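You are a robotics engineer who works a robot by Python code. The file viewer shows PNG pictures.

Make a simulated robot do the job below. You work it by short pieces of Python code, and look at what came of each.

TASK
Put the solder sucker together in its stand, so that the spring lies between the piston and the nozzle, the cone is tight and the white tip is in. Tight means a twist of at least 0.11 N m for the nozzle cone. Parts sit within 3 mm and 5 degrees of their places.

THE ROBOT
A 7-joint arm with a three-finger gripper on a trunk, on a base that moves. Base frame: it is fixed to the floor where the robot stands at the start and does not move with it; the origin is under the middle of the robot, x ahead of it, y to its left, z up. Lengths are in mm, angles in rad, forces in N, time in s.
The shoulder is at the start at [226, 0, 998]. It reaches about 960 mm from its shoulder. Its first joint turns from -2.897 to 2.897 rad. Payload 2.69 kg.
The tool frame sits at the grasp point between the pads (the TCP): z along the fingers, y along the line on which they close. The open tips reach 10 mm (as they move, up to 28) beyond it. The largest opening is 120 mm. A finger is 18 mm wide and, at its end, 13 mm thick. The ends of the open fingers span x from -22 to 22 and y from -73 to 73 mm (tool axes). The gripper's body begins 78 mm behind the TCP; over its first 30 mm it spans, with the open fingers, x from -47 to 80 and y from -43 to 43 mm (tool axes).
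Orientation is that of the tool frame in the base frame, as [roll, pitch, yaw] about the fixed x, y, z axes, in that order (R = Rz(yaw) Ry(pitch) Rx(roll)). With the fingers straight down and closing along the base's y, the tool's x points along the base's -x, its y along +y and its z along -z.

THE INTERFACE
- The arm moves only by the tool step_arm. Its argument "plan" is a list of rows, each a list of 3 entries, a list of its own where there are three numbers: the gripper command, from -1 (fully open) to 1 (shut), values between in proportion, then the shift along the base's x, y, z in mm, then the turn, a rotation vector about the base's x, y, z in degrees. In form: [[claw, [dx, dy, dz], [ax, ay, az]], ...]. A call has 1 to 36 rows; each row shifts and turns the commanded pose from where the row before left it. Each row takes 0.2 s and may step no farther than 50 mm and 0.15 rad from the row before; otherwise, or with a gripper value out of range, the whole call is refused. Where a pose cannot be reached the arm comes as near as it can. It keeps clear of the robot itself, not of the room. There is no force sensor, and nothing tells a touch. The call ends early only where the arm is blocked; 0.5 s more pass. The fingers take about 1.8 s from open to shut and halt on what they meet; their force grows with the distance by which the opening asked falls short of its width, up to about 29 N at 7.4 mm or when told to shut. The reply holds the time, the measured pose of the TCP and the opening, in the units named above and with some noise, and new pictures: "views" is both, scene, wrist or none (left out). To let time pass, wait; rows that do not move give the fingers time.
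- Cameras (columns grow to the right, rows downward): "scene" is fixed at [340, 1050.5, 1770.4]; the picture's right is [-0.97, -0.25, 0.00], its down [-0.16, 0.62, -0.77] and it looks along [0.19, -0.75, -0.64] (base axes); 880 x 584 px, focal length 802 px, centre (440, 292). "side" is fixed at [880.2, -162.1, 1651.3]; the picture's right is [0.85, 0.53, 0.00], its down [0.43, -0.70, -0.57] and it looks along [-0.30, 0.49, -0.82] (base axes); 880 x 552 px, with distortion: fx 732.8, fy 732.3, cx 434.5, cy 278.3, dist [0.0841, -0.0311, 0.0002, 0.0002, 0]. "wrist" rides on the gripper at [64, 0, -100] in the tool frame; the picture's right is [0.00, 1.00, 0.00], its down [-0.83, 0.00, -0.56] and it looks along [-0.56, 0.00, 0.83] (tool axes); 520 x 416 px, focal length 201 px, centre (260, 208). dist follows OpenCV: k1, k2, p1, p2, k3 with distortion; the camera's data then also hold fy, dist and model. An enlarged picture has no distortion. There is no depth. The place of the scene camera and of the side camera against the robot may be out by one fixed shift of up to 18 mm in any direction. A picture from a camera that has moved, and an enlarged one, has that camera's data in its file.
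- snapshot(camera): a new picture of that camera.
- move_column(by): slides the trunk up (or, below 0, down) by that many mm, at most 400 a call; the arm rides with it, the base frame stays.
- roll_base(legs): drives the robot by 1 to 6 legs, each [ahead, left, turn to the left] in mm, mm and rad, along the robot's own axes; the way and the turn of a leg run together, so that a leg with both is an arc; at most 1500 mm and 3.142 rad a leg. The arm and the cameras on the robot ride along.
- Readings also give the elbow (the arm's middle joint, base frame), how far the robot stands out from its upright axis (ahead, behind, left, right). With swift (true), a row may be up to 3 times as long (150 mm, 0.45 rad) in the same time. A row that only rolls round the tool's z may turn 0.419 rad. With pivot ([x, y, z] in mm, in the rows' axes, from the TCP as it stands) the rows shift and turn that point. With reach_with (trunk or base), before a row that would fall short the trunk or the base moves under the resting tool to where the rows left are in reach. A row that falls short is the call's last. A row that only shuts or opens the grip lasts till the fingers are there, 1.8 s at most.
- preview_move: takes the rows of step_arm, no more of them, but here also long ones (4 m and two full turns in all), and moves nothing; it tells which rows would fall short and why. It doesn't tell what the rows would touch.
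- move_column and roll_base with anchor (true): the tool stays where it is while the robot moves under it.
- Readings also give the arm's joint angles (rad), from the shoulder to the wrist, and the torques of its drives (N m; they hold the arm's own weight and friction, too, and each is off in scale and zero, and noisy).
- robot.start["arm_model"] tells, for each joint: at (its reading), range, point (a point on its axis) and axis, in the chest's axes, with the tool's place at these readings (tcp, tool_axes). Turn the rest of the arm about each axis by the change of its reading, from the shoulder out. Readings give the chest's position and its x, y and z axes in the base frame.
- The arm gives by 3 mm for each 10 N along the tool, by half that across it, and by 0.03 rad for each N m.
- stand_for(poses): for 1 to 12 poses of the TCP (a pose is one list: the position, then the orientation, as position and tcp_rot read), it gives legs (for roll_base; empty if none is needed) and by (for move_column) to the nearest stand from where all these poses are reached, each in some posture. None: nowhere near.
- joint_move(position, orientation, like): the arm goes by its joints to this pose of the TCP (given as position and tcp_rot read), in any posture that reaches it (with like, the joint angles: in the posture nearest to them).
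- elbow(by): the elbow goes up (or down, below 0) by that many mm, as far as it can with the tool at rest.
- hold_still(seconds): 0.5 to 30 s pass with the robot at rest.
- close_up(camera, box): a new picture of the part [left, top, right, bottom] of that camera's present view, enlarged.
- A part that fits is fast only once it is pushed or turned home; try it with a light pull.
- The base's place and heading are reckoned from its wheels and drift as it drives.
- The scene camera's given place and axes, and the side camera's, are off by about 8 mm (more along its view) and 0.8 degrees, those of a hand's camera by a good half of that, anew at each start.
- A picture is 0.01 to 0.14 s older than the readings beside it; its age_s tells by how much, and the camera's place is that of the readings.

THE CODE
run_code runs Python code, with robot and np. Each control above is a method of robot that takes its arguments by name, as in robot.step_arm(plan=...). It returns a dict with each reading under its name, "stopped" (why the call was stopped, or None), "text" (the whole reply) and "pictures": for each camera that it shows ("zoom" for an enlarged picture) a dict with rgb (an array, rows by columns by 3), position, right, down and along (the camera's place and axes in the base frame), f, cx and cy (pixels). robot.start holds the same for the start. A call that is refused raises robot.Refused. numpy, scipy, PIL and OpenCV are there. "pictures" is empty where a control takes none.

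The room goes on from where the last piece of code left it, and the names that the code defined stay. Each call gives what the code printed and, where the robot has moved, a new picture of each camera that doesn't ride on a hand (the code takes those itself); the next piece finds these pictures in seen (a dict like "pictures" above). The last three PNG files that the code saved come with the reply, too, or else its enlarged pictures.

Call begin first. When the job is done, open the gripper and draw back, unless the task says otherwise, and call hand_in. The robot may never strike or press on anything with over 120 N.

Request:
begin()

```text
The code runs in /workdir/runs/start0.
clock: 0.0
position: [294.7, 374.2, 1138.9]
tcp_rot: [3.141, -0.001, -3.14]
opening: 119.8
joint angles: [-0.34, 2.117, -0.974, 1.677, -0.895, 2.007, -0.798]
joint torques: [-0.24, 13.22, 7.05, -5.34, 0.07, 0.12, 0.06]
elbow: [497.4, 126.3, 1202.9]
trunk travel left (down, up): [-575.0, 38.0]
robot x, y, heading: [4.5, 0.8, 0.002]
stands out: [571.0, 306.0, 454.0, 306.0]
chest position: [126.5, 0.0, 998.4]
chest axes: [[1.0, 0.0, 0.0], [0.0, 1.0, 0.0], [0.0, 0.0, 1.0]]
at 0 s; pictures: scene, side
```

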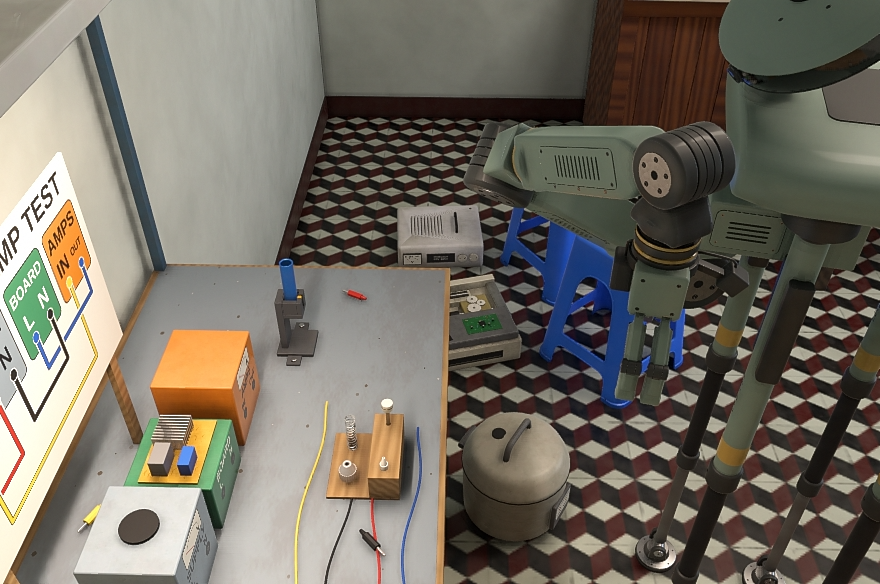

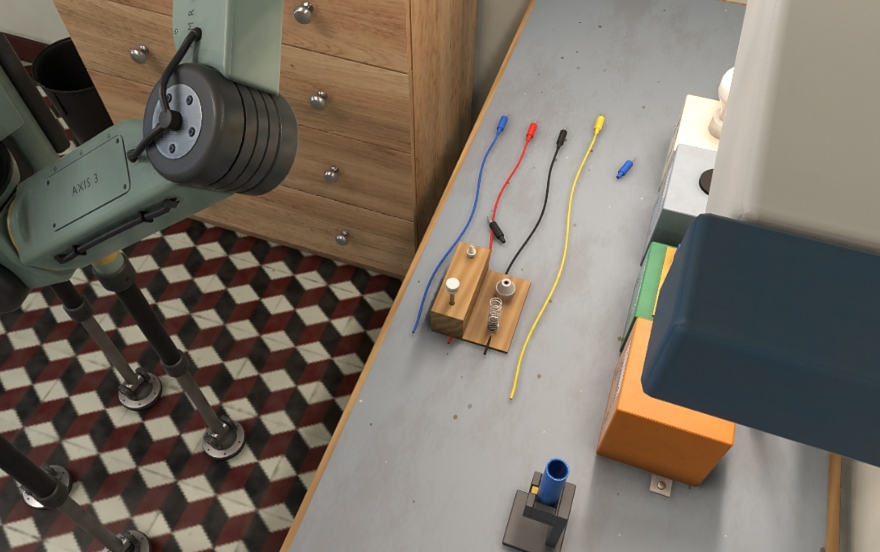

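```python
import json
from PIL import Image
print({k:v for k,v in robot.start.items() if k not in('pictures',)})
def save(p,name):
    Image.fromarray(p['rgb']).save(name)
r=robot.close_up(camera='scene',box=[310,385,430,510]); save(r['pictures']['zoom'],'a.png'); print(r['text'])
print({k:v for k,v in r['pictures']['zoom'].items() if k!='rgb'})
r=robot.close_up(camera='scene',box=[240,250,360,375]); save(r['pictures']['zoom'],'b.png')
r=robot.close_up(camera='side',box=[420,235,545,360]); save(r['pictures']['zoom'],'c.png')
```

```text
{'stopped': None, 'text': 'clock: 0.0\nposition: [294.7, 374.2, 1138.9]\ntcp_rot: [3.141, -0.001, -3.14]\nopening: 119.8\njoint angles: [-0.34, 2.117, -0.974, 1.677, -0.895, 2.007, -0.798]\njoint torques: [-0.24, 13.22, 7.05, -5.34, 0.07, 0.12, 0.06]\nelbow: [497.4, 126.3, 1202.9]\ntrunk travel left (down, up): [-575.0, 38.0]\nrobot x, y, heading: [4.5, 0.8, 0.002]\nstands out: [571.0, 306.0, 454.0, 306.0]\nchest position: [126.5, 0.0, 998.4]\nchest axes: [[1.0, 0.0, 0.0], [0.0, 1.0, 0.0], [0.0, 0.0, 1.0]]', 'clock': 0.0, 'position': [294.7, 374.2, 1138.9], 'tcp_rot': [3.141, -0.001, -3.14], 'opening': 119.8, 'joint angles': [-0.34, 2.117, -0.974, 1.677, -0.895, 2.007, -0.798], 'joint torques': [-0.24, 13.22, 7.05, -5.34, 0.07, 0.12, 0.06], 'elbow': [497.4, 126.3, 1202.9], 'trunk travel left (down, up)': [-575.0, 38.0], 'robot x, y, heading': [4.5, 0.8, 0.002], 'stands out': [571.0, 306.0, 454.0, 306.0], 'chest position': [126.5, 0.0, 998.4], 'chest axes': [[1.0, 0.0, 0.0], [0.0, 1.0, 0.0], [0.0, 0.0, 1.0]], 'arm_model': {'at': [-0.33982, 2.11621, -0.97442, 1.67744, -0.89483, 2.00626, -0.79762], 'range': [[-2.86234, 2.86234], [-1.15192, 2.16421], [-2.56563, 2.56563], [0.03491, 2.56563], [-2.86234, 2.86234], [-2.00713, 2.00713], [-3.00197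, 3.00197]], 'point': [[100.0, 0.0, 100.0], [100.0, 0.0, 0.0], [187.1, 30.8, 56.0], [370.7, 126.7, 203.7], [324.0, 214.0, 272.4], [169.0, 372.8, 375.7], [169.0, 372.8, 305.7]], 'axis': [[0.0, 0.0, -1.0], [0.3333, -0.9428, 0.0], [0.806, 0.2849, 0.5188], [-0.2175, -0.6726, 0.7073], [-0.6332, 0.6487, 0.4222], [-0.7155, -0.6986, 0.0002], [-0.0004, 0.0001, -1.0]], 'slides': [False, False, False, False, False, False, False], 'tcp': [168.9, 372.8, 140.3], 'tool_axes': [[-1.0, -0.0003, 0.0004], [-0.0003, 1.0, 0.0001], [-0.0004, 0.0001, -1.0]]}}
4.67 times; it has an f, cx and cy of its own
{'position': array([ 340. , 1050.5, 1770.4]), 'right': array([-0.9692, -0.2463,  0.    ]), 'down': array([-0.1568,  0.6168, -0.7713]), 'along': array([ 0.19  , -0.7476, -0.6364]), 'f': 3748.2, 'cx': 767.0, 'cy': -434.5, 'age_s': 0.097}
at 0 s; pictures: a.png, b.png, c.png
```

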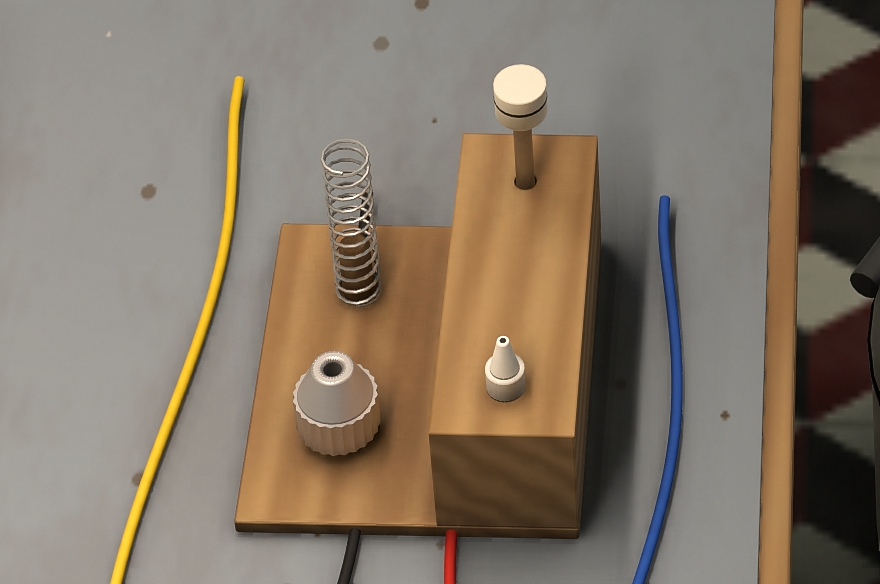

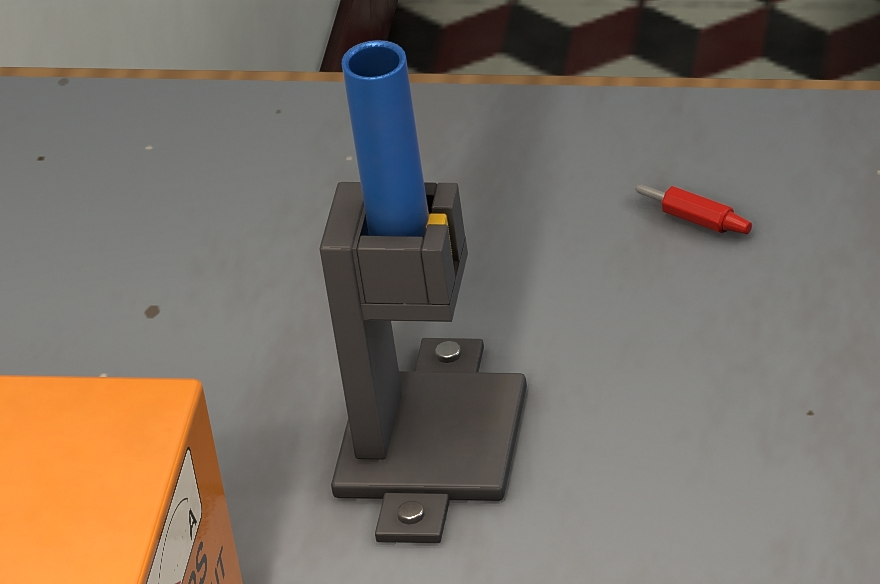

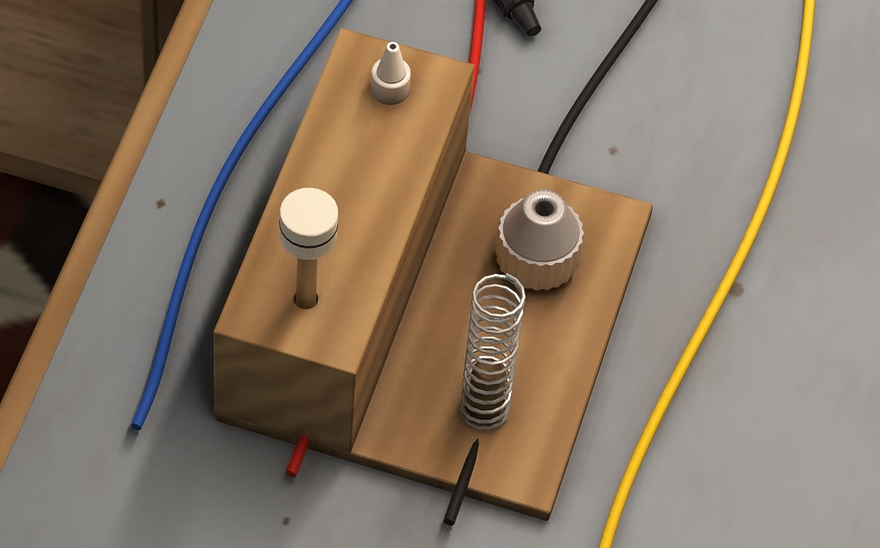

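```python
r=robot.close_up(camera='side',box=[480,440,600,552]); save(r['pictures']['zoom'],'a.png'); zs_stand=r['pictures']['zoom']
r=robot.snapshot(camera='wrist'); print(r['text']); save(r['pictures']['wrist'],'b.png')
print({k:v for k,v in r['pictures']['wrist'].items() if k!='rgb'})
r=robot.snapshot(camera='side'); print({k:v for k,v in r['pictures']['side'].items() if k!='rgb'})
r=robot.snapshot(camera='scene'); print({k:v for k,v in r['pictures']['scene'].items() if k!='rgb'})
```

```text
taken
{'position': array([ 229.1,  372.5, 1239.3]), 'right': array([-3.3e-03,  1.0e+00, -3.0e-04]), 'down': array([0.8318, 0.0029, 0.5552]), 'along': array([ 0.5552,  0.0016, -0.8318]), 'f': 200.9, 'cx': 260.0, 'cy': 208.0, 'age_s': 0.029}
{'position': array([ 880.2, -162.1, 1651.3]), 'right': array([0.8506, 0.5259, 0.    ]), 'down': array([ 0.4308, -0.6967, -0.5736]), 'along': array([-0.3017,  0.4879, -0.8191]), 'f': 732.8, 'cx': 434.5, 'cy': 278.3, 'fy': 732.3, 'dist': array([ 0.0841, -0.0311,  0.0002,  0.0002,  0.    ]), 'model': 'radial', 'age_s': 0.066}
{'position': array([ 340. , 1050.5, 1770.4]), 'right': array([-0.9692, -0.2463,  0.    ]), 'down': array([-0.1568,  0.6168, -0.7713]), 'along': array([ 0.19  , -0.7476, -0.6364]), 'f': 802.3, 'cx': 440.0, 'cy': 292.0, 'age_s': 0.097}
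at 0 s; pictures: a.png, b.png
```

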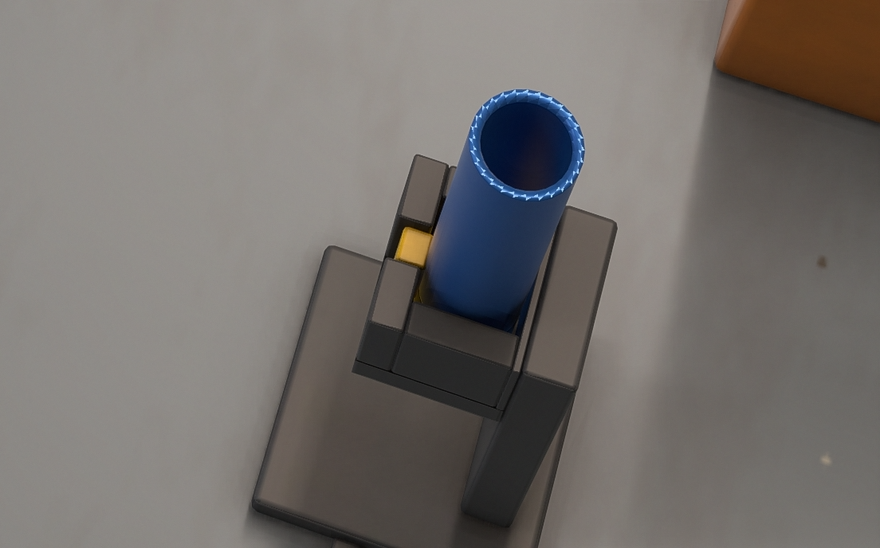

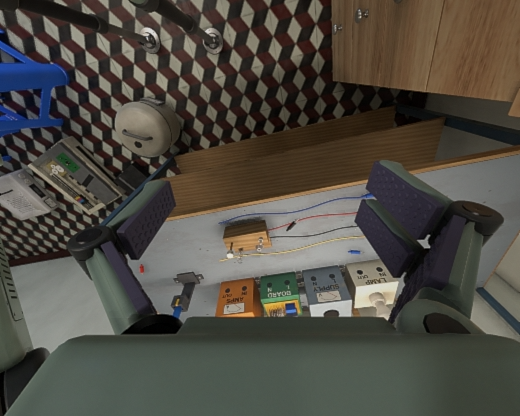

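```python
import cv2
from scipy.spatial.transform import Rotation as Rot
np.set_printoptions(precision=2,suppress=True,linewidth=160)
def ray(p,u,v):
    x=(u-p['cx'])/p['f']; y=(v-p['cy'])/p.get('fy',p['f'])
    if 'dist' in p:
        K=np.array([[p['f'],0,p['cx']],[0,p['fy'],p['cy']],[0,0,1.]])
        x,y=cv2.undistortPoints(np.array([[[u,v]]],float),K,np.array(p['dist']))[0,0]
    d=np.array(p['right'])*x+np.array(p['down'])*y+np.array(p['along'])
    return np.array(p['position'],float),d/np.linalg.norm(d)
def proj(p,X):
    d=np.array(X,float)-p['position']
    x=d@p['right']/(d@p['along']); y=d@p['down']/(d@p['along'])
    if 'dist' in p:
        k=p['dist']; r2=x*x+y*y; s=1+k[0]*r2+k[1]*r2*r2
        x,y=x*s,y*s
    return np.array([p['cx']+p['f']*x,p['cy']+p.get('fy',p['f'])*y])
def tri(rays):
    A=np.zeros((3,3));b=np.zeros(3)
    for o,d in rays:
        M=np.eye(3)-np.outer(d,d);A+=M;b+=M@o
    X=np.linalg.solve(A,b)
    return X,[round(float(np.linalg.norm(np.cross(X-o,d))),2) for o,d in rays]
def onz(p,u,v,z):
    o,d=ray(p,u,v); return o+d*(z-o[2])/d[2]
def cu(cam,box,name=None):
    p=robot.close_up(camera=cam,box=[float(b) for b in box])['pictures']['zoom']
    if name: save(p,name)
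    return p
A0=cu('scene',[310,385,430,510]);B0=cu('scene',[240,250,360,375]);C0=cu('side',[420,235,545,360]);D0=zs_stand
for n,a,c in [('piston top',(520,88),(309,210)),('piston hole',(525,182),(306,299)),('tip top',(503,340),(393,46)),('tip base',(505,388),(390,90)),('cone top',(333,368),(544,207)),('spring top',(345,157),(498,295)),('spring bot',(358,289),(485,410)),
 ('blk c1',(463,134),(355,374)),('blk c2',(597,137),(214,332)),('blk c3',(575,436),(342,29)),('blk c4',(430,434),(474,65)),('plate c',(236,523),(653,205)),('plate c2',(282,224),(549,513))]:
    print(n,*tri([ray(A0,*a),ray(C0,*c)]))
for n,a,c in [('barrel top',(375,60),(527,144)),('post c',(321,248),(617,222)),('post c2',(338,183),(577,390)),('base c',(525,375),(253,500)),('base c',(504,487),(327,246))]:
    print(n,*tri([ray(B0,*a),ray(D0,*c)]))
```

```text
piston top [618.67 292.84 893.91] [5.96, 5.96]
piston hole [619.19 292.05 848.62] [5.93, 5.93]
tip top [601.06 372.14 871.17] [6.47, 6.47]
tip base [601.2  372.34 848.53] [6.25, 6.25]
cone top [659.55 367.47 834.45] [6.33, 6.33]
spring top [672.15 311.58 867.69] [5.93, 5.93]
spring bot [672.5  311.75 803.13] [5.96, 5.96]
blk c1 [644.91 277.15 848.48] [5.9, 5.9]
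blk c2 [602.01 267.92 848.52] [5.87, 5.87]
blk c3 [575.77 384.87 848.81] [6.81, 6.81]
blk c4 [618.39 394.39 848.53] [6.63, 6.63]
plate c [680.12 407.64 801.7 ] [6.67, 6.67]
plate c2 [706.46 290.82 802.18] [5.79, 5.79]
barrel top [841.83 110.8  978.34] [5.03, 5.03]
post c [861.75 134.3  907.95] [4.97, 4.97]
post c2 [870.15  98.66 907.82] [4.67, 4.67]
base c [817.7   74.42 803.64] [4.53, 4.53]
base c [803.67 134.75 803.91] [5.28, 5.28]
at 0 s; pictures: 009_zoom.png, 010_zoom.png, 011_zoom.png
```

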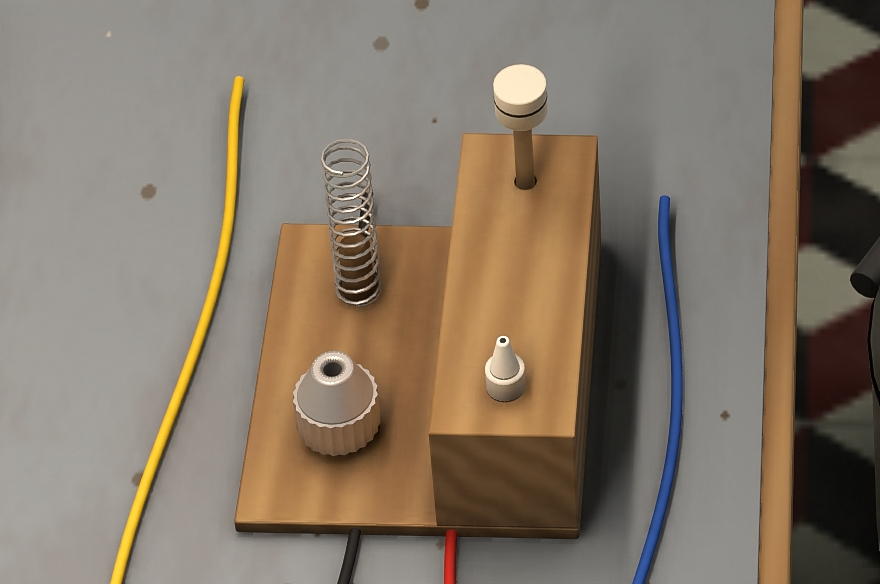

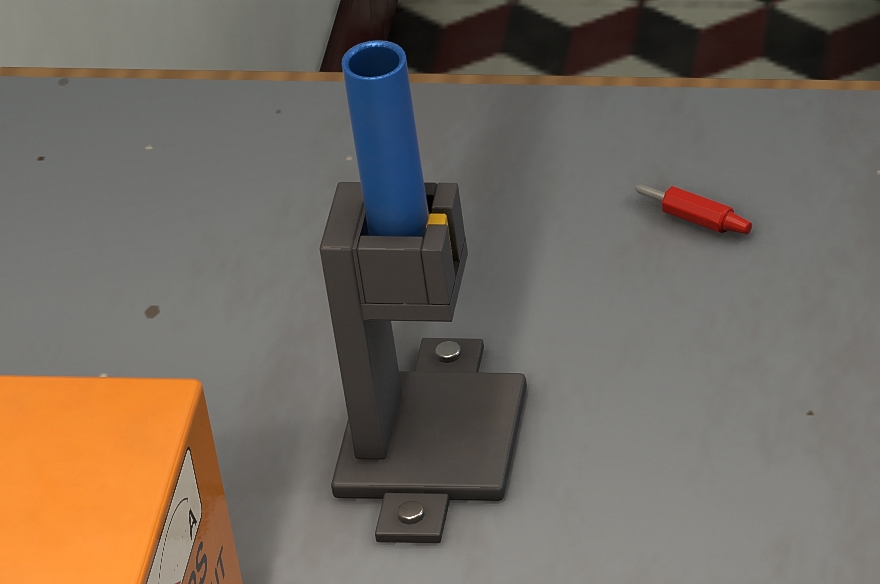

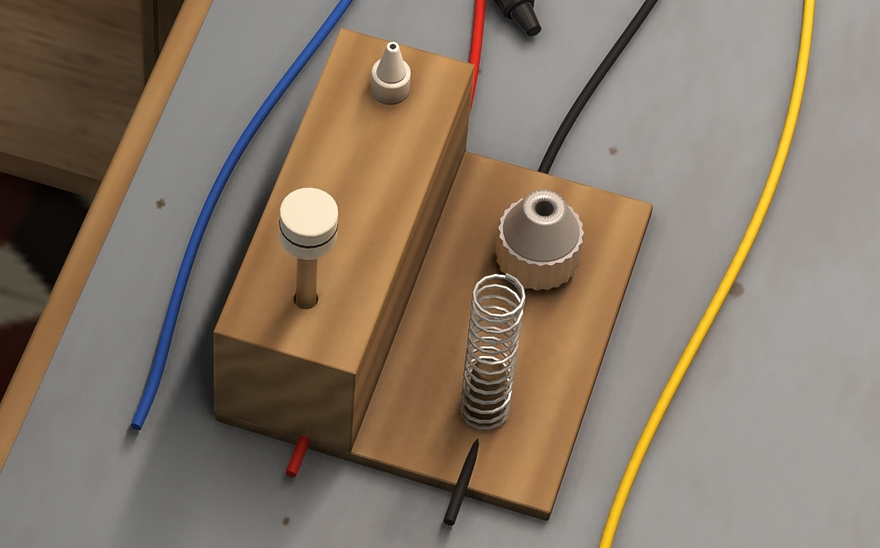

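```python
S=robot.snapshot(camera='scene')['pictures']['scene']; Sd=robot.snapshot(camera='side')['pictures']['side']
print('table edge',onz(S,449,269,796),onz(S,443,583,796),onz(S,160,266,796),onz(Sd,283,550,796),onz(Sd,532,0,796))
print('cooker',onz(S,517,440,220),onz(S,570,470,200),onz(S,520,540,0),'vcr',onz(S,521,358,0),onz(S,493,275,60),'stool',onz(S,545,358,0),onz(S,620,405,0))
print('legs',onz(S,655,552,50),onz(S,762,575,50))
for z in (1200,1250,1300,1350,1400,1450):
    print(z,'shelf scene',onz(S,0,112,z),onz(S,98,5,z),onz(S,0,60,z),' side',onz(Sd,745,0,z),onz(Sd,712,210,z),onz(Sd,645,385,z))
print('orange', tri([ray(S,248,332),ray(Sd,598,450)]), tri([ray(S,173,330),ray(Sd,733,447)]))
for P in ([842,111,1090],[842,111,985]):
    print(robot.stand_for(poses=[P+[3.1416,0,3.1416],[619,293,890,3.1416,0,3.1416],[660,367,815,3.1416,0,3.1416]]))
```

```text
table edge [ 631.27 -167.79  796.  ] [477.74 492.33 796.  ] [1189.97  -35.82  796.  ] [616.26 -57.61 796.  ] [382.03 997.44 796.  ]
cooker [ 475.51 -258.54  220.  ] [ 336.44 -214.86  200.  ] [ 430.84 -126.3     0.  ] vcr [ 540.48 -775.24    0.  ] [  696.66 -1092.66    60.  ] stool [ 467.14 -793.88    0.  ] [ 222.3  -650.87    0.  ]
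legs [ 106.03 -140.72   50.  ] [-141.57 -140.45   50.  ]
1200 shelf scene [1271.53  126.12 1200.  ] [1383.1  -315.42 1200.  ] [1398.21  -40.84 1200.  ]  side [ 798.64  556.21 1200.  ] [ 866.58  279.02 1200.  ] [ 881.61  106.61 1200.  ]
1250 shelf scene [1189.87  207.15 1250.  ] [1291.67 -195.68 1250.  ] [1305.45   54.83 1250.  ]  side [ 807.68  476.62 1250.  ] [ 868.09  230.14 1250.  ] [ 881.45   76.84 1250.  ]
1300 shelf scene [1108.22  288.18 1300.  ] [1200.23  -75.95 1300.  ] [1212.69  150.49 1300.  ]  side [ 816.71  397.04 1300.  ] [ 869.6   181.27 1300.  ] [ 881.3    47.07 1300.  ]
1350 shelf scene [1026.56  369.21 1350.  ] [1108.8    43.78 1350.  ] [1119.93  246.16 1350.  ]  side [ 825.75  317.46 1350.  ] [ 871.11  132.4  1350.  ] [ 881.14   17.3  1350.  ]
1400 shelf scene [ 944.9   450.24 1400.  ] [1017.36  163.52 1400.  ] [1027.17  341.82 1400.  ]  side [ 834.78  237.88 1400.  ] [ 872.61   83.53 1400.  ] [ 880.98  -12.47 1400.  ]
1450 shelf scene [ 863.25  531.27 1450.  ] [ 925.92  283.25 1450.  ] [ 934.41  437.48 1450.  ]  side [ 843.82  158.3  1450.  ] [ 874.12   34.66 1450.  ] [ 880.83  -42.24 1450.  ]
orange (array([874.04, 192.91, 891.89]), [5.02, 5.02]) (array([980.7 , 249.97, 923.74]), [4.62, 4.62])
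{'stopped': None, 'text': 'legs: [[150.0, 150.0, 0.0]]\nby: 0.0', 'legs': [[150.0, 150.0, 0.0]], 'by': 0.0, 'pictures': {}}
{'stopped': None, 'text': 'legs: [[75.0, 75.0, 0.0]]\nby: 0.0', 'legs': [[75.0, 75.0, 0.0]], 'by': 0.0, 'pictures': {}}
at 0 s; pictures: scene, side
```

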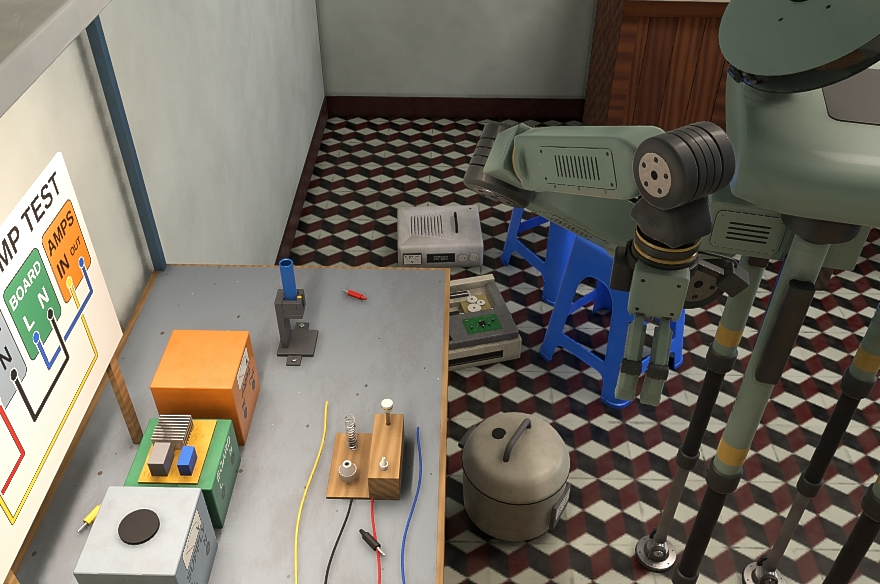

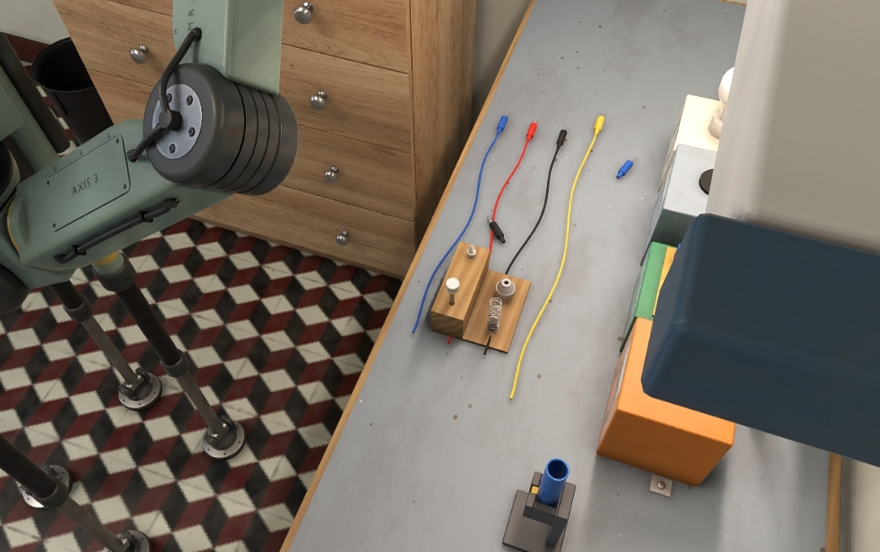

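```python
print('drawers',onz(Sd,190,218,0),onz(Sd,405,280,0),'legs',onz(Sd,222,438,30),onz(Sd,140,390,30),onz(Sd,45,487,30),onz(Sd,128,545,30))
cur=np.array([294.7,374.2,1138.9])
for P in ([842,111,1090],[842,111,1060],[842,111,985],[619,293,890],[660,367,830]):
    r=robot.preview_move(plan=[[-1,list(map(float,np.array(P)-cur)),[0,0,0]]]); print(P,r['text'])
cu('wrist',[60,0,260,160],'a.png')
cu('scene',[440,380,880,584],'b.png')
```

```text
drawers [-441.44  630.91   -0.  ] [206.06 774.05   0.  ] legs [101.47 158.7   30.  ] [-147.81  150.7    30.  ] [-152.07 -126.28   30.  ] [  93.9 -123.4   30. ]
[842, 111, 1090] every row is in reach
[842, 111, 1060] every row is in reach
[842, 111, 985] every row is in reach
[619, 293, 890] every row is in reach
[660, 367, 830] every row is in reach
at 0 s; pictures: scene, side, a.png, b.png
```

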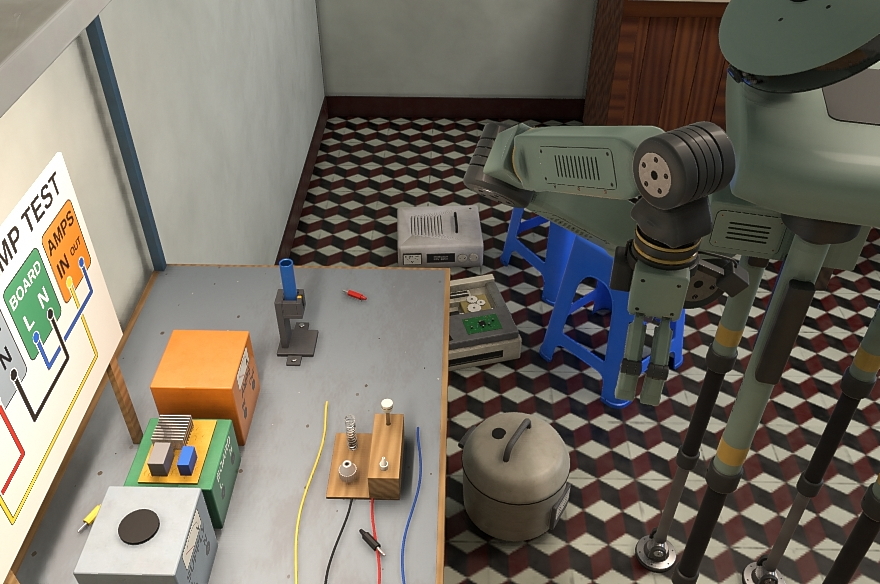

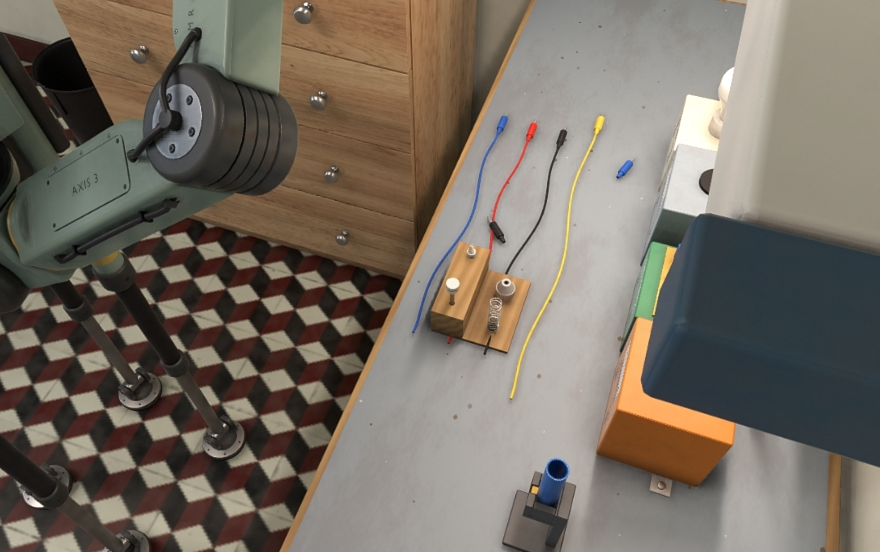

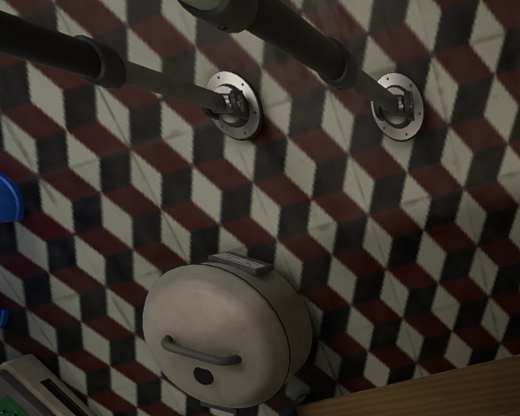

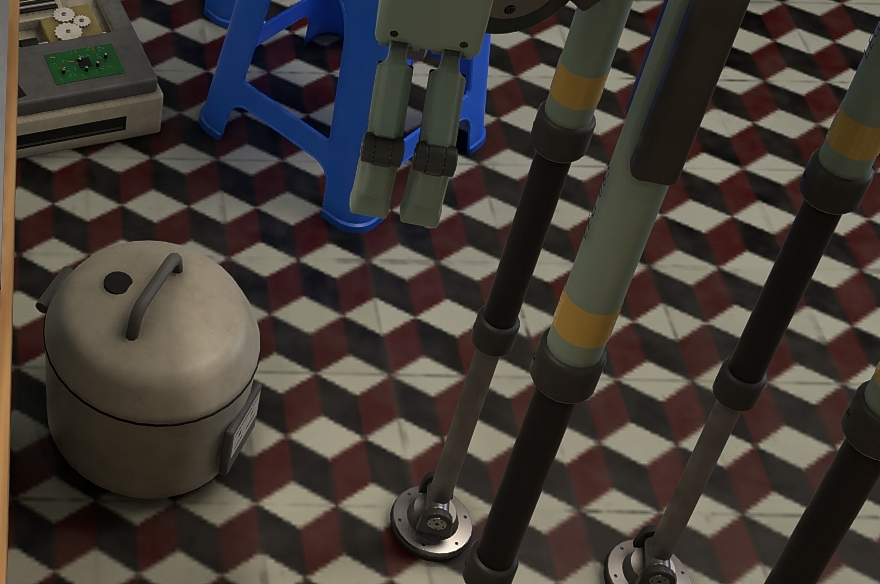

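```python
r=robot.roll_base(legs=[[0,100,0],[65,0,0]]); print(r['text'])
r=robot.move_column(by=30); print(r['text'])
```

```text
clock: 2.5
position: [356.5, 472.8, 1138.4]
tcp_rot: [-3.141, -0.002, -3.136]
opening: 119.8
joint angles: [-0.34, 2.117, -0.974, 1.677, -0.895, 2.005, -0.798]
joint torques: [-0.26, 13.3, 6.91, -5.23, 0.06, 0.14, 0.09]
elbow: [560.2, 227.3, 1204.0]
trunk travel left (down, up): [-575.0, 38.0]
robot x, y, heading: [65.1, 98.3, 0.003]
stands out: [571.0, 306.0, 454.0, 306.0]
chest position: [190.2, 99.4, 996.5]
chest axes: [[1.0, 0.0046, 0.0003], [-0.0046, 1.0, 0.0], [-0.0003, 0.0, 1.0]]
clock: 3.5
position: [358.4, 473.5, 1167.6]
tcp_rot: [-3.141, -0.002, -3.136]
opening: 119.8
joint angles: [-0.34, 2.117, -0.974, 1.676, -0.895, 2.007, -0.799]
joint torques: [-0.59, 14.0, 7.16, -5.35, 0.17, 0.18, 0.01]
elbow: [559.0, 224.4, 1233.5]
trunk travel left (down, up): [-605.0, 8.0]
robot x, y, heading: [65.5, 98.3, 0.003]
stands out: [571.0, 306.0, 455.0, 306.0]
chest position: [190.2, 99.2, 1027.9]
chest axes: [[1.0, 0.0046, -0.0001], [-0.0046, 1.0, -0.0001], [0.0001, 0.0001, 1.0]]
at 3 s; pictures: scene, side
```

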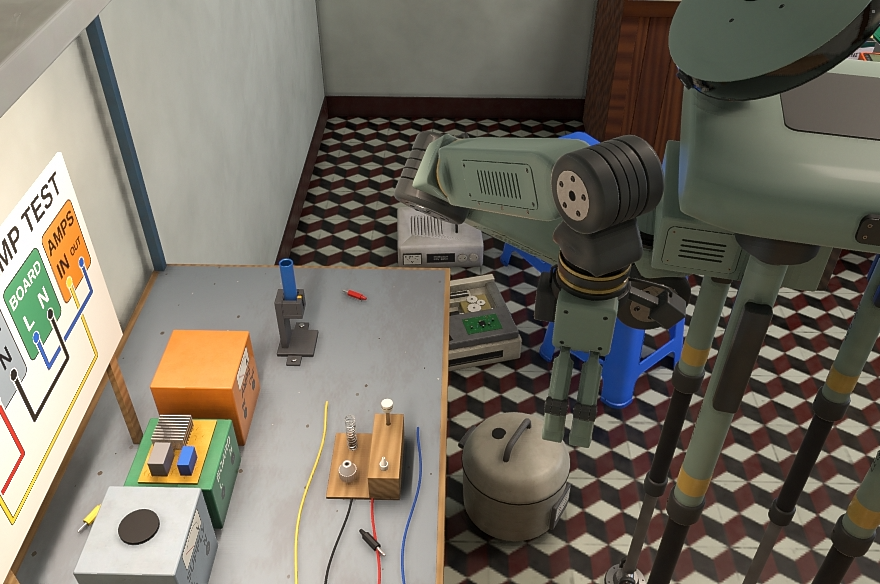

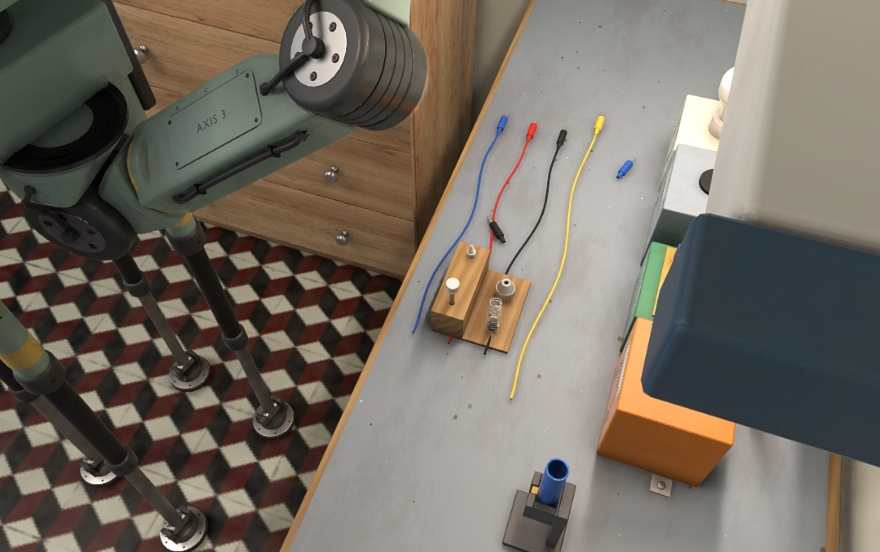

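```python
def Rof(rpy): return Rot.from_euler('xyz',rpy)
def Rdown(yaw_deg): return Rot.from_euler('z',yaw_deg,degrees=True)*Rot.from_matrix(np.diag([-1.,1,-1]))
st={'grip':-1.0}
def meas(n=3):
    P=[];Q=[];T=[];O=[];J=[]
    for i in range(n):
        r=robot.hold_still(seconds=0.5); P.append(r['position']);Q.append(r['tcp_rot']);T.append(r['joint torques']);O.append(r['opening']);J.append(r['joint angles'])
    st['last']=r; st['T']=np.mean(T,0); st['open']=np.mean(O); st['J']=np.mean(J,0); st['Ps']=np.array(P)
    return np.mean(P,0),Rof(Q).mean()
def rel(d=(0,0,0),rv=(0,0,0),grip=None,step=25,astep=7,views='none',extra=0,**kw):
    d=np.array(d,float);rv=np.array(rv,float)
    if grip is not None: st['grip']=float(grip)
    n=int(max(1,np.ceil(np.linalg.norm(d)/step),np.ceil(np.linalg.norm(rv)/astep)))
    rows=[[st['grip'],list(map(float,d/n)),list(map(float,rv/n))] for i in range(n)]+[[st['grip'],[0,0,0],[0,0,0]]]*extra
    for i in range(0,len(rows),36):
        r=robot.step_arm(plan=rows[i:i+36],views=views,**kw)
        if r['stopped']: print('STOPPED',r['stopped']); break
    st['last']=r
    if 'cp' in st:
        st['cp']=st['cp']+d; st['cR']=Rot.from_rotvec(rv,degrees=True)*st['cR']
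    return r
def goto(p,yaw=None,**kw):
    rv=(0,0,0) if yaw is None else (Rdown(yaw)*st['cR'].inv()).as_rotvec(degrees=True)
    return rel(np.array(p,float)-st['cp'],rv,**kw)
def show(n=3):
    p,R=meas(n); e=(R*Rdown(0).inv()).as_euler('zxy',degrees=True)
    print('pos',p,'cmd',st['cp'],'yaw,tx,ty',e,'open %.2f'%st['open'],'\n  J',st['J'],'T',st['T'],'chest',st['last']['chest position'])
    return p,R
p,R=meas(8); print(st['Ps'],p)
st['cp']=p.copy(); st['cR']=R
r=goto([640,320,1100],0,step=35); print(r['text'])
show(5)
r=goto([640,320,1000]); show(5)
w=robot.snapshot(camera='wrist')['pictures']['wrist']; save(w,'a.png')
for i in range(3): print(robot.snapshot(camera='wrist')['pictures']['wrist']['position'])
```

```text
[[ 358.1  473.4 1168.1]
 [ 358.1  473.4 1168.1]
 [ 358.1  473.4 1168.1]
 [ 358.1  473.4 1168.1]
 [ 358.1  473.4 1168.1]
 [ 358.1  473.4 1168.1]
 [ 358.1  473.4 1168.1]
 [ 358.1  473.4 1168.1]] [ 358.1  473.4 1168.1]
clock: 10.0
position: [638.6, 321.9, 1101.5]
tcp_rot: [3.14, -0.004, -3.135]
opening: 119.8
joint angles: [0.421, 1.962, -1.049, 1.744, -1.049, 1.969, -1.604]
joint torques: [-0.13, 15.48, 8.11, -4.07, 0.02, 0.17, 0.12]
elbow: [599.6, -4.9, 1182.8]
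joints allow a turn about the tool's z of: [4.712, -1.396]
trunk travel left (down, up): [-605.0, 8.0]
robot x, y, heading: [65.5, 98.3, 0.003]
stands out: [633.0, 306.0, 306.0, 306.0]
chest position: [189.9, 99.2, 1028.2]
chest axes: [[1.0, 0.0047, 0.0002], [-0.0047, 1.0, -0.0001], [-0.0002, 0.0001, 1.0]]
pos [ 638.6  322.1 1102. ] cmd [ 640.  320. 1100.] yaw,tx,ty [ 0.32 -0.09 -0.06] open 119.80 
  J [ 0.42  1.96 -1.05  1.75 -1.05  1.97 -1.6 ] T [-0.42 15.01  7.94 -4.18  0.11  0.12  0.1 ] chest [190.1, 99.2, 1028.2]
pos [ 640.5  319.7 1001.6] cmd [ 640.  320. 1000.] yaw,tx,ty [ 0.32 -0.09 -0.06] open 119.80 
  J [ 0.49  1.88 -1.21  1.94 -1.14  1.78 -1.59] T [-0.46 14.61  8.65 -4.14  0.12  0.1   0.09] chest [190.1, 99.2, 1027.7]
[ 576.4  320.3 1103.4]
[ 576.4  320.3 1103.4]
[ 576.4  320.3 1103.4]
at 16 s; pictures: scene, side, a.png
```

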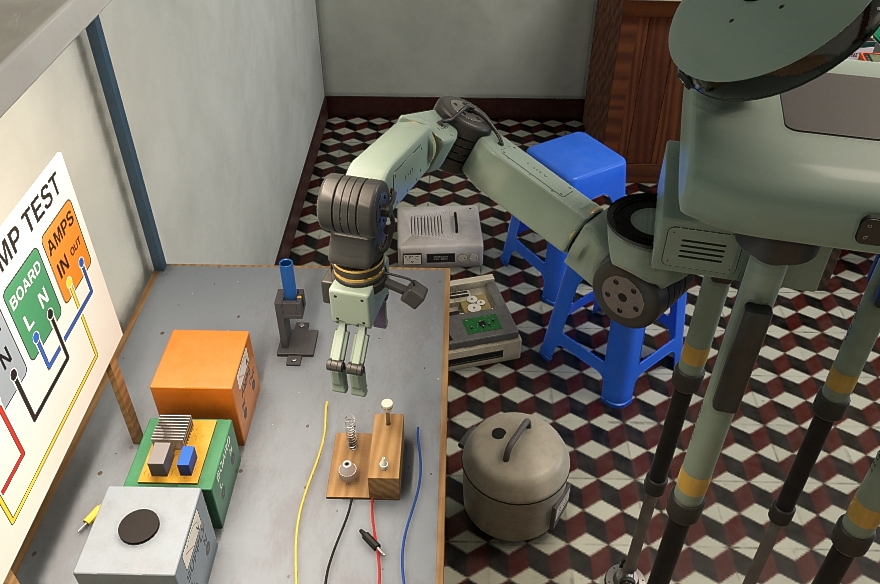

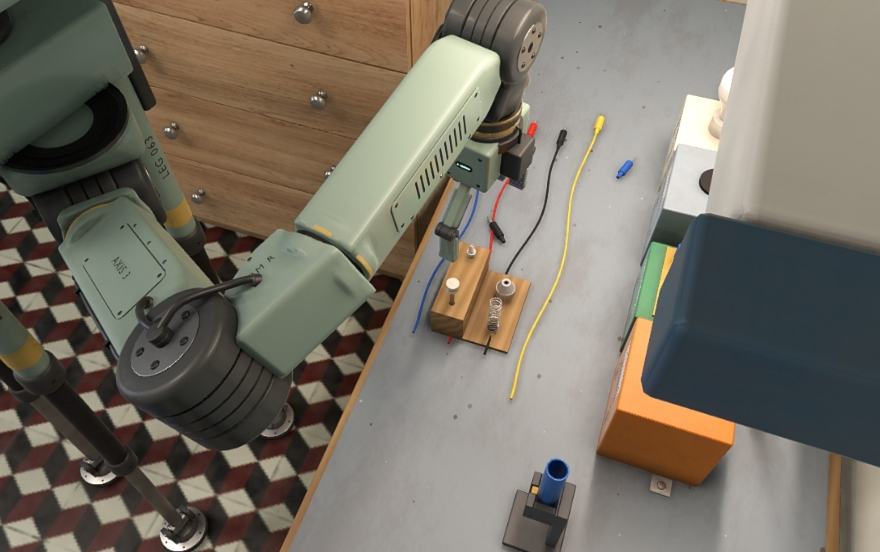

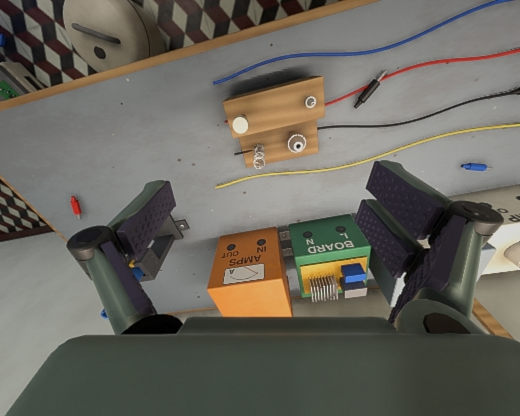

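```python
def g(o): return float(np.clip(1-o/60,-1,1))
def grip(o,extra=2):
    return rel(grip=g(o),extra=extra)
def boxat(cam,X,half):
    p={'scene':S,'side':Sd}[cam] if cam!='wrist' else robot.snapshot(camera='wrist')['pictures']['wrist']
    u,v=proj(p,X); H,W=p['rgb'].shape[:2]; hw=half*W/H
    u=np.clip(u,hw,W-hw); v=np.clip(v,half,H-half)
    return [u-hw,v-half,u+hw,v+half]
r=grip(20); show(1)
f1=cu('scene',boxat('scene',[640,320,1005],49),'a.png')
f2=cu('side',boxat('side',[640,320,1005],46),'b.png')
f3=cu('wrist',[160,110,360,270],'c.png')
```

```text
pos [ 640.5  319.7 1001.6] cmd [ 640.  320. 1000.] yaw,tx,ty [-0.09 -0.03 -0.06] open 19.70 
  J [ 0.49  1.88 -1.21  1.94 -1.14  1.77 -1.58] T [-0.49 14.47  8.48 -4.07  0.09  0.17  0.09] chest [190.1, 99.2, 1027.7]
at 19 s; pictures: scene, side, a.png, b.png, c.png
```

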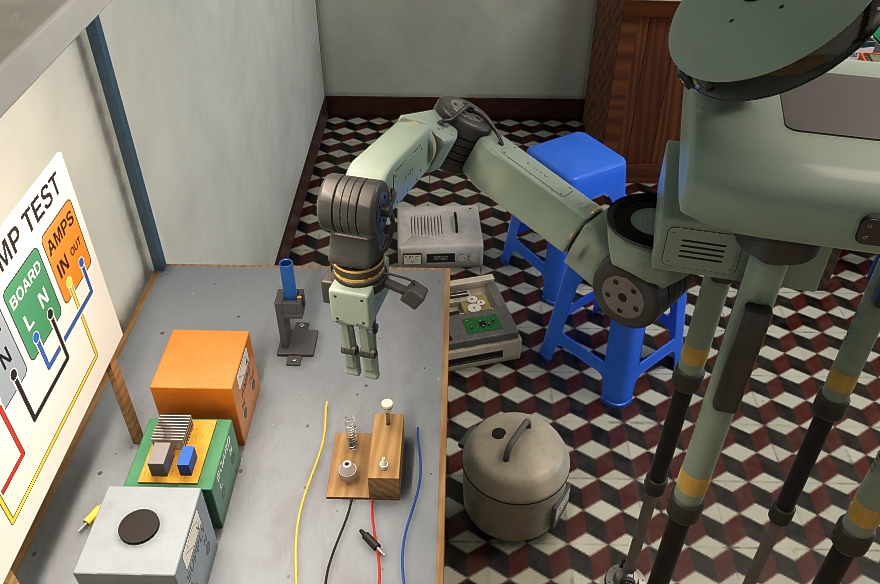

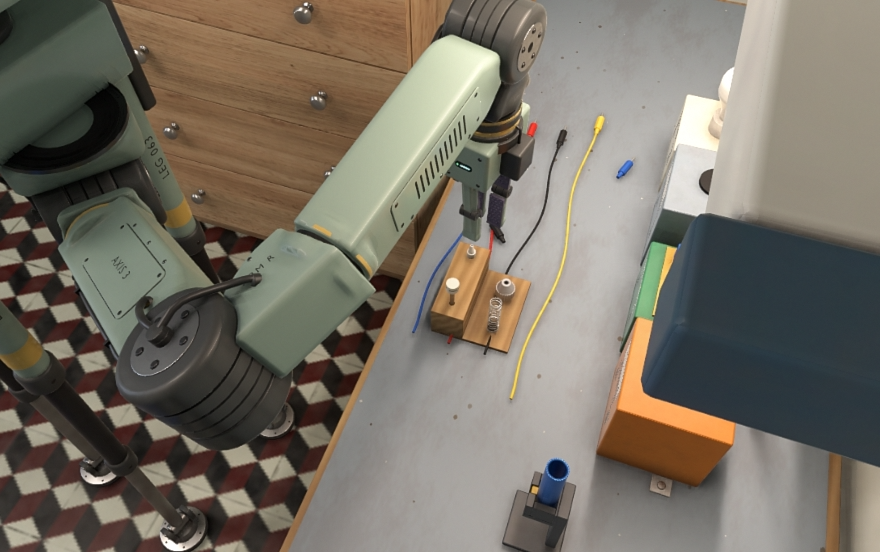

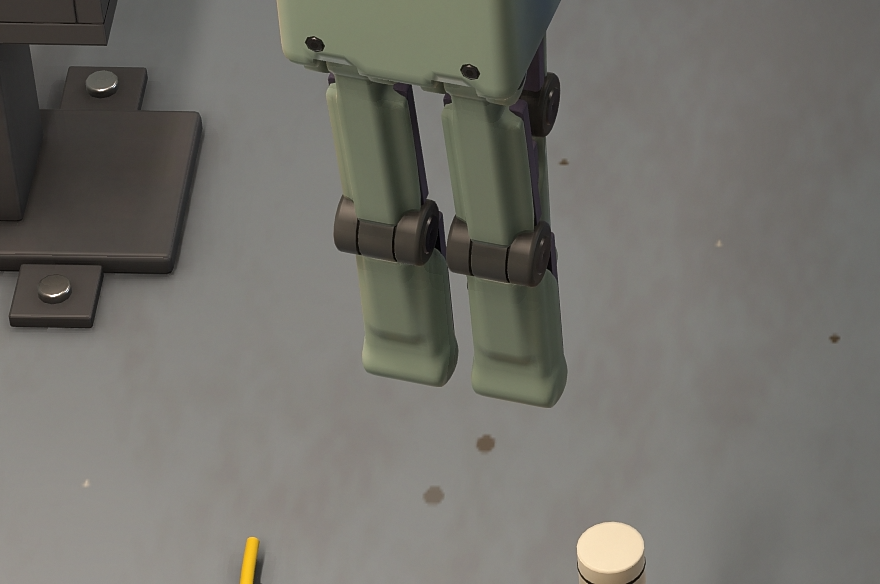

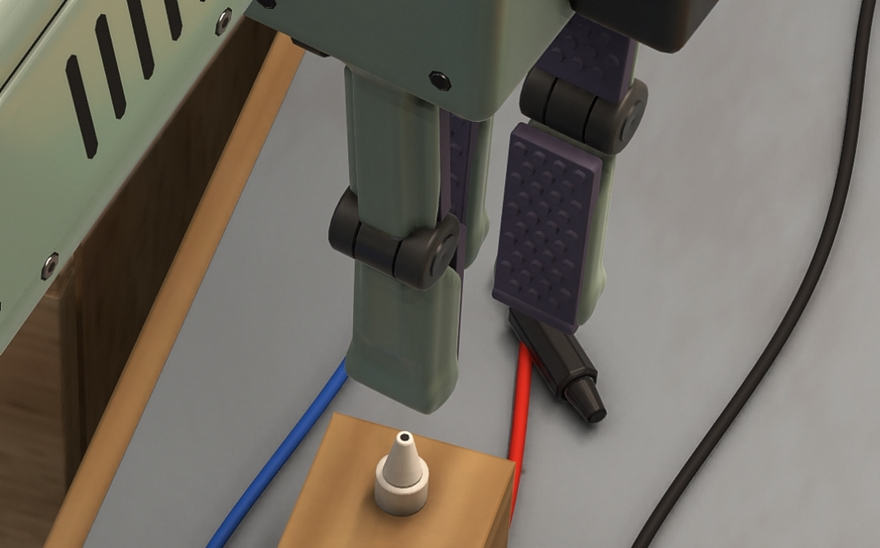

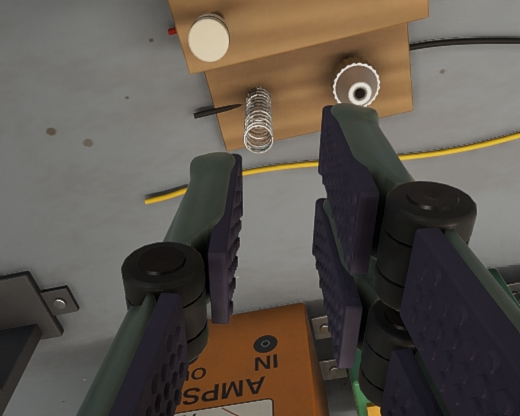

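```python
F={'pist':np.array([618.7,292.8,893.9]),'tip':np.array([601.1,372.1,871.2]),'cone':np.array([659.6,367.5,834.5]),
   'barrel':np.array([841.8,110.8,978.3])}
F['s1']=onz(f1,485,443,796);F['s2']=onz(f1,433,495,796)
for k,v in dict(b1=[644.9,277.2,848.5],b2=[602,267.9,848.5],b3=[575.8,384.9,848.5],b4=[618.4,394.4,848.5],p1=[680.1,407.6,802],p2=[706.5,290.8,802]).items(): F[k]=np.array(v)
print(F)
grip(120)
views=[]
def wview(tag=''):
    p,R=meas(1)
    w=robot.snapshot(camera='wrist')['pictures']['wrist']
    V=dict(p=p,R=R,cp=st['cp'].copy(),cR=st['cR'],J=st['J'],w=w,tag=tag,z={})
    return V
V=wview(); 
im=cv2.resize(V['w']['rgb'],None,fx=2,fy=2,interpolation=cv2.INTER_CUBIC)
for k,X in F.items():
    u,v=proj(V['w'],X); cv2.circle(im,(int(u*2),int(v*2)),3,(255,0,0),1); cv2.putText(im,k,(int(u*2)+3,int(v*2)),0,0.4,(0,0,255),1)
Image.fromarray(im).save('a.png')
cu('wrist',[200,60,340,180],'b.png')
```

```text
{'pist': array([618.7, 292.8, 893.9]), 'tip': array([601.1, 372.1, 871.2]), 'cone': array([659.6, 367.5, 834.5]), 'barrel': array([841.8, 110.8, 978.3]), 's1': array([690.2 , 174.52, 796.  ]), 's2': array([697.92, 196.97, 796.  ]), 'b1': array([644.9, 277.2, 848.5]), 'b2': array([602. , 267.9, 848.5]), 'b3': array([575.8, 384.9, 848.5]), 'b4': array([618.4, 394.4, 848.5]), 'p1': array([680.1, 407.6, 802. ]), 'p2': array([706.5, 290.8, 802. ])}
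at 21 s; pictures: scene, side, a.png, b.png
```

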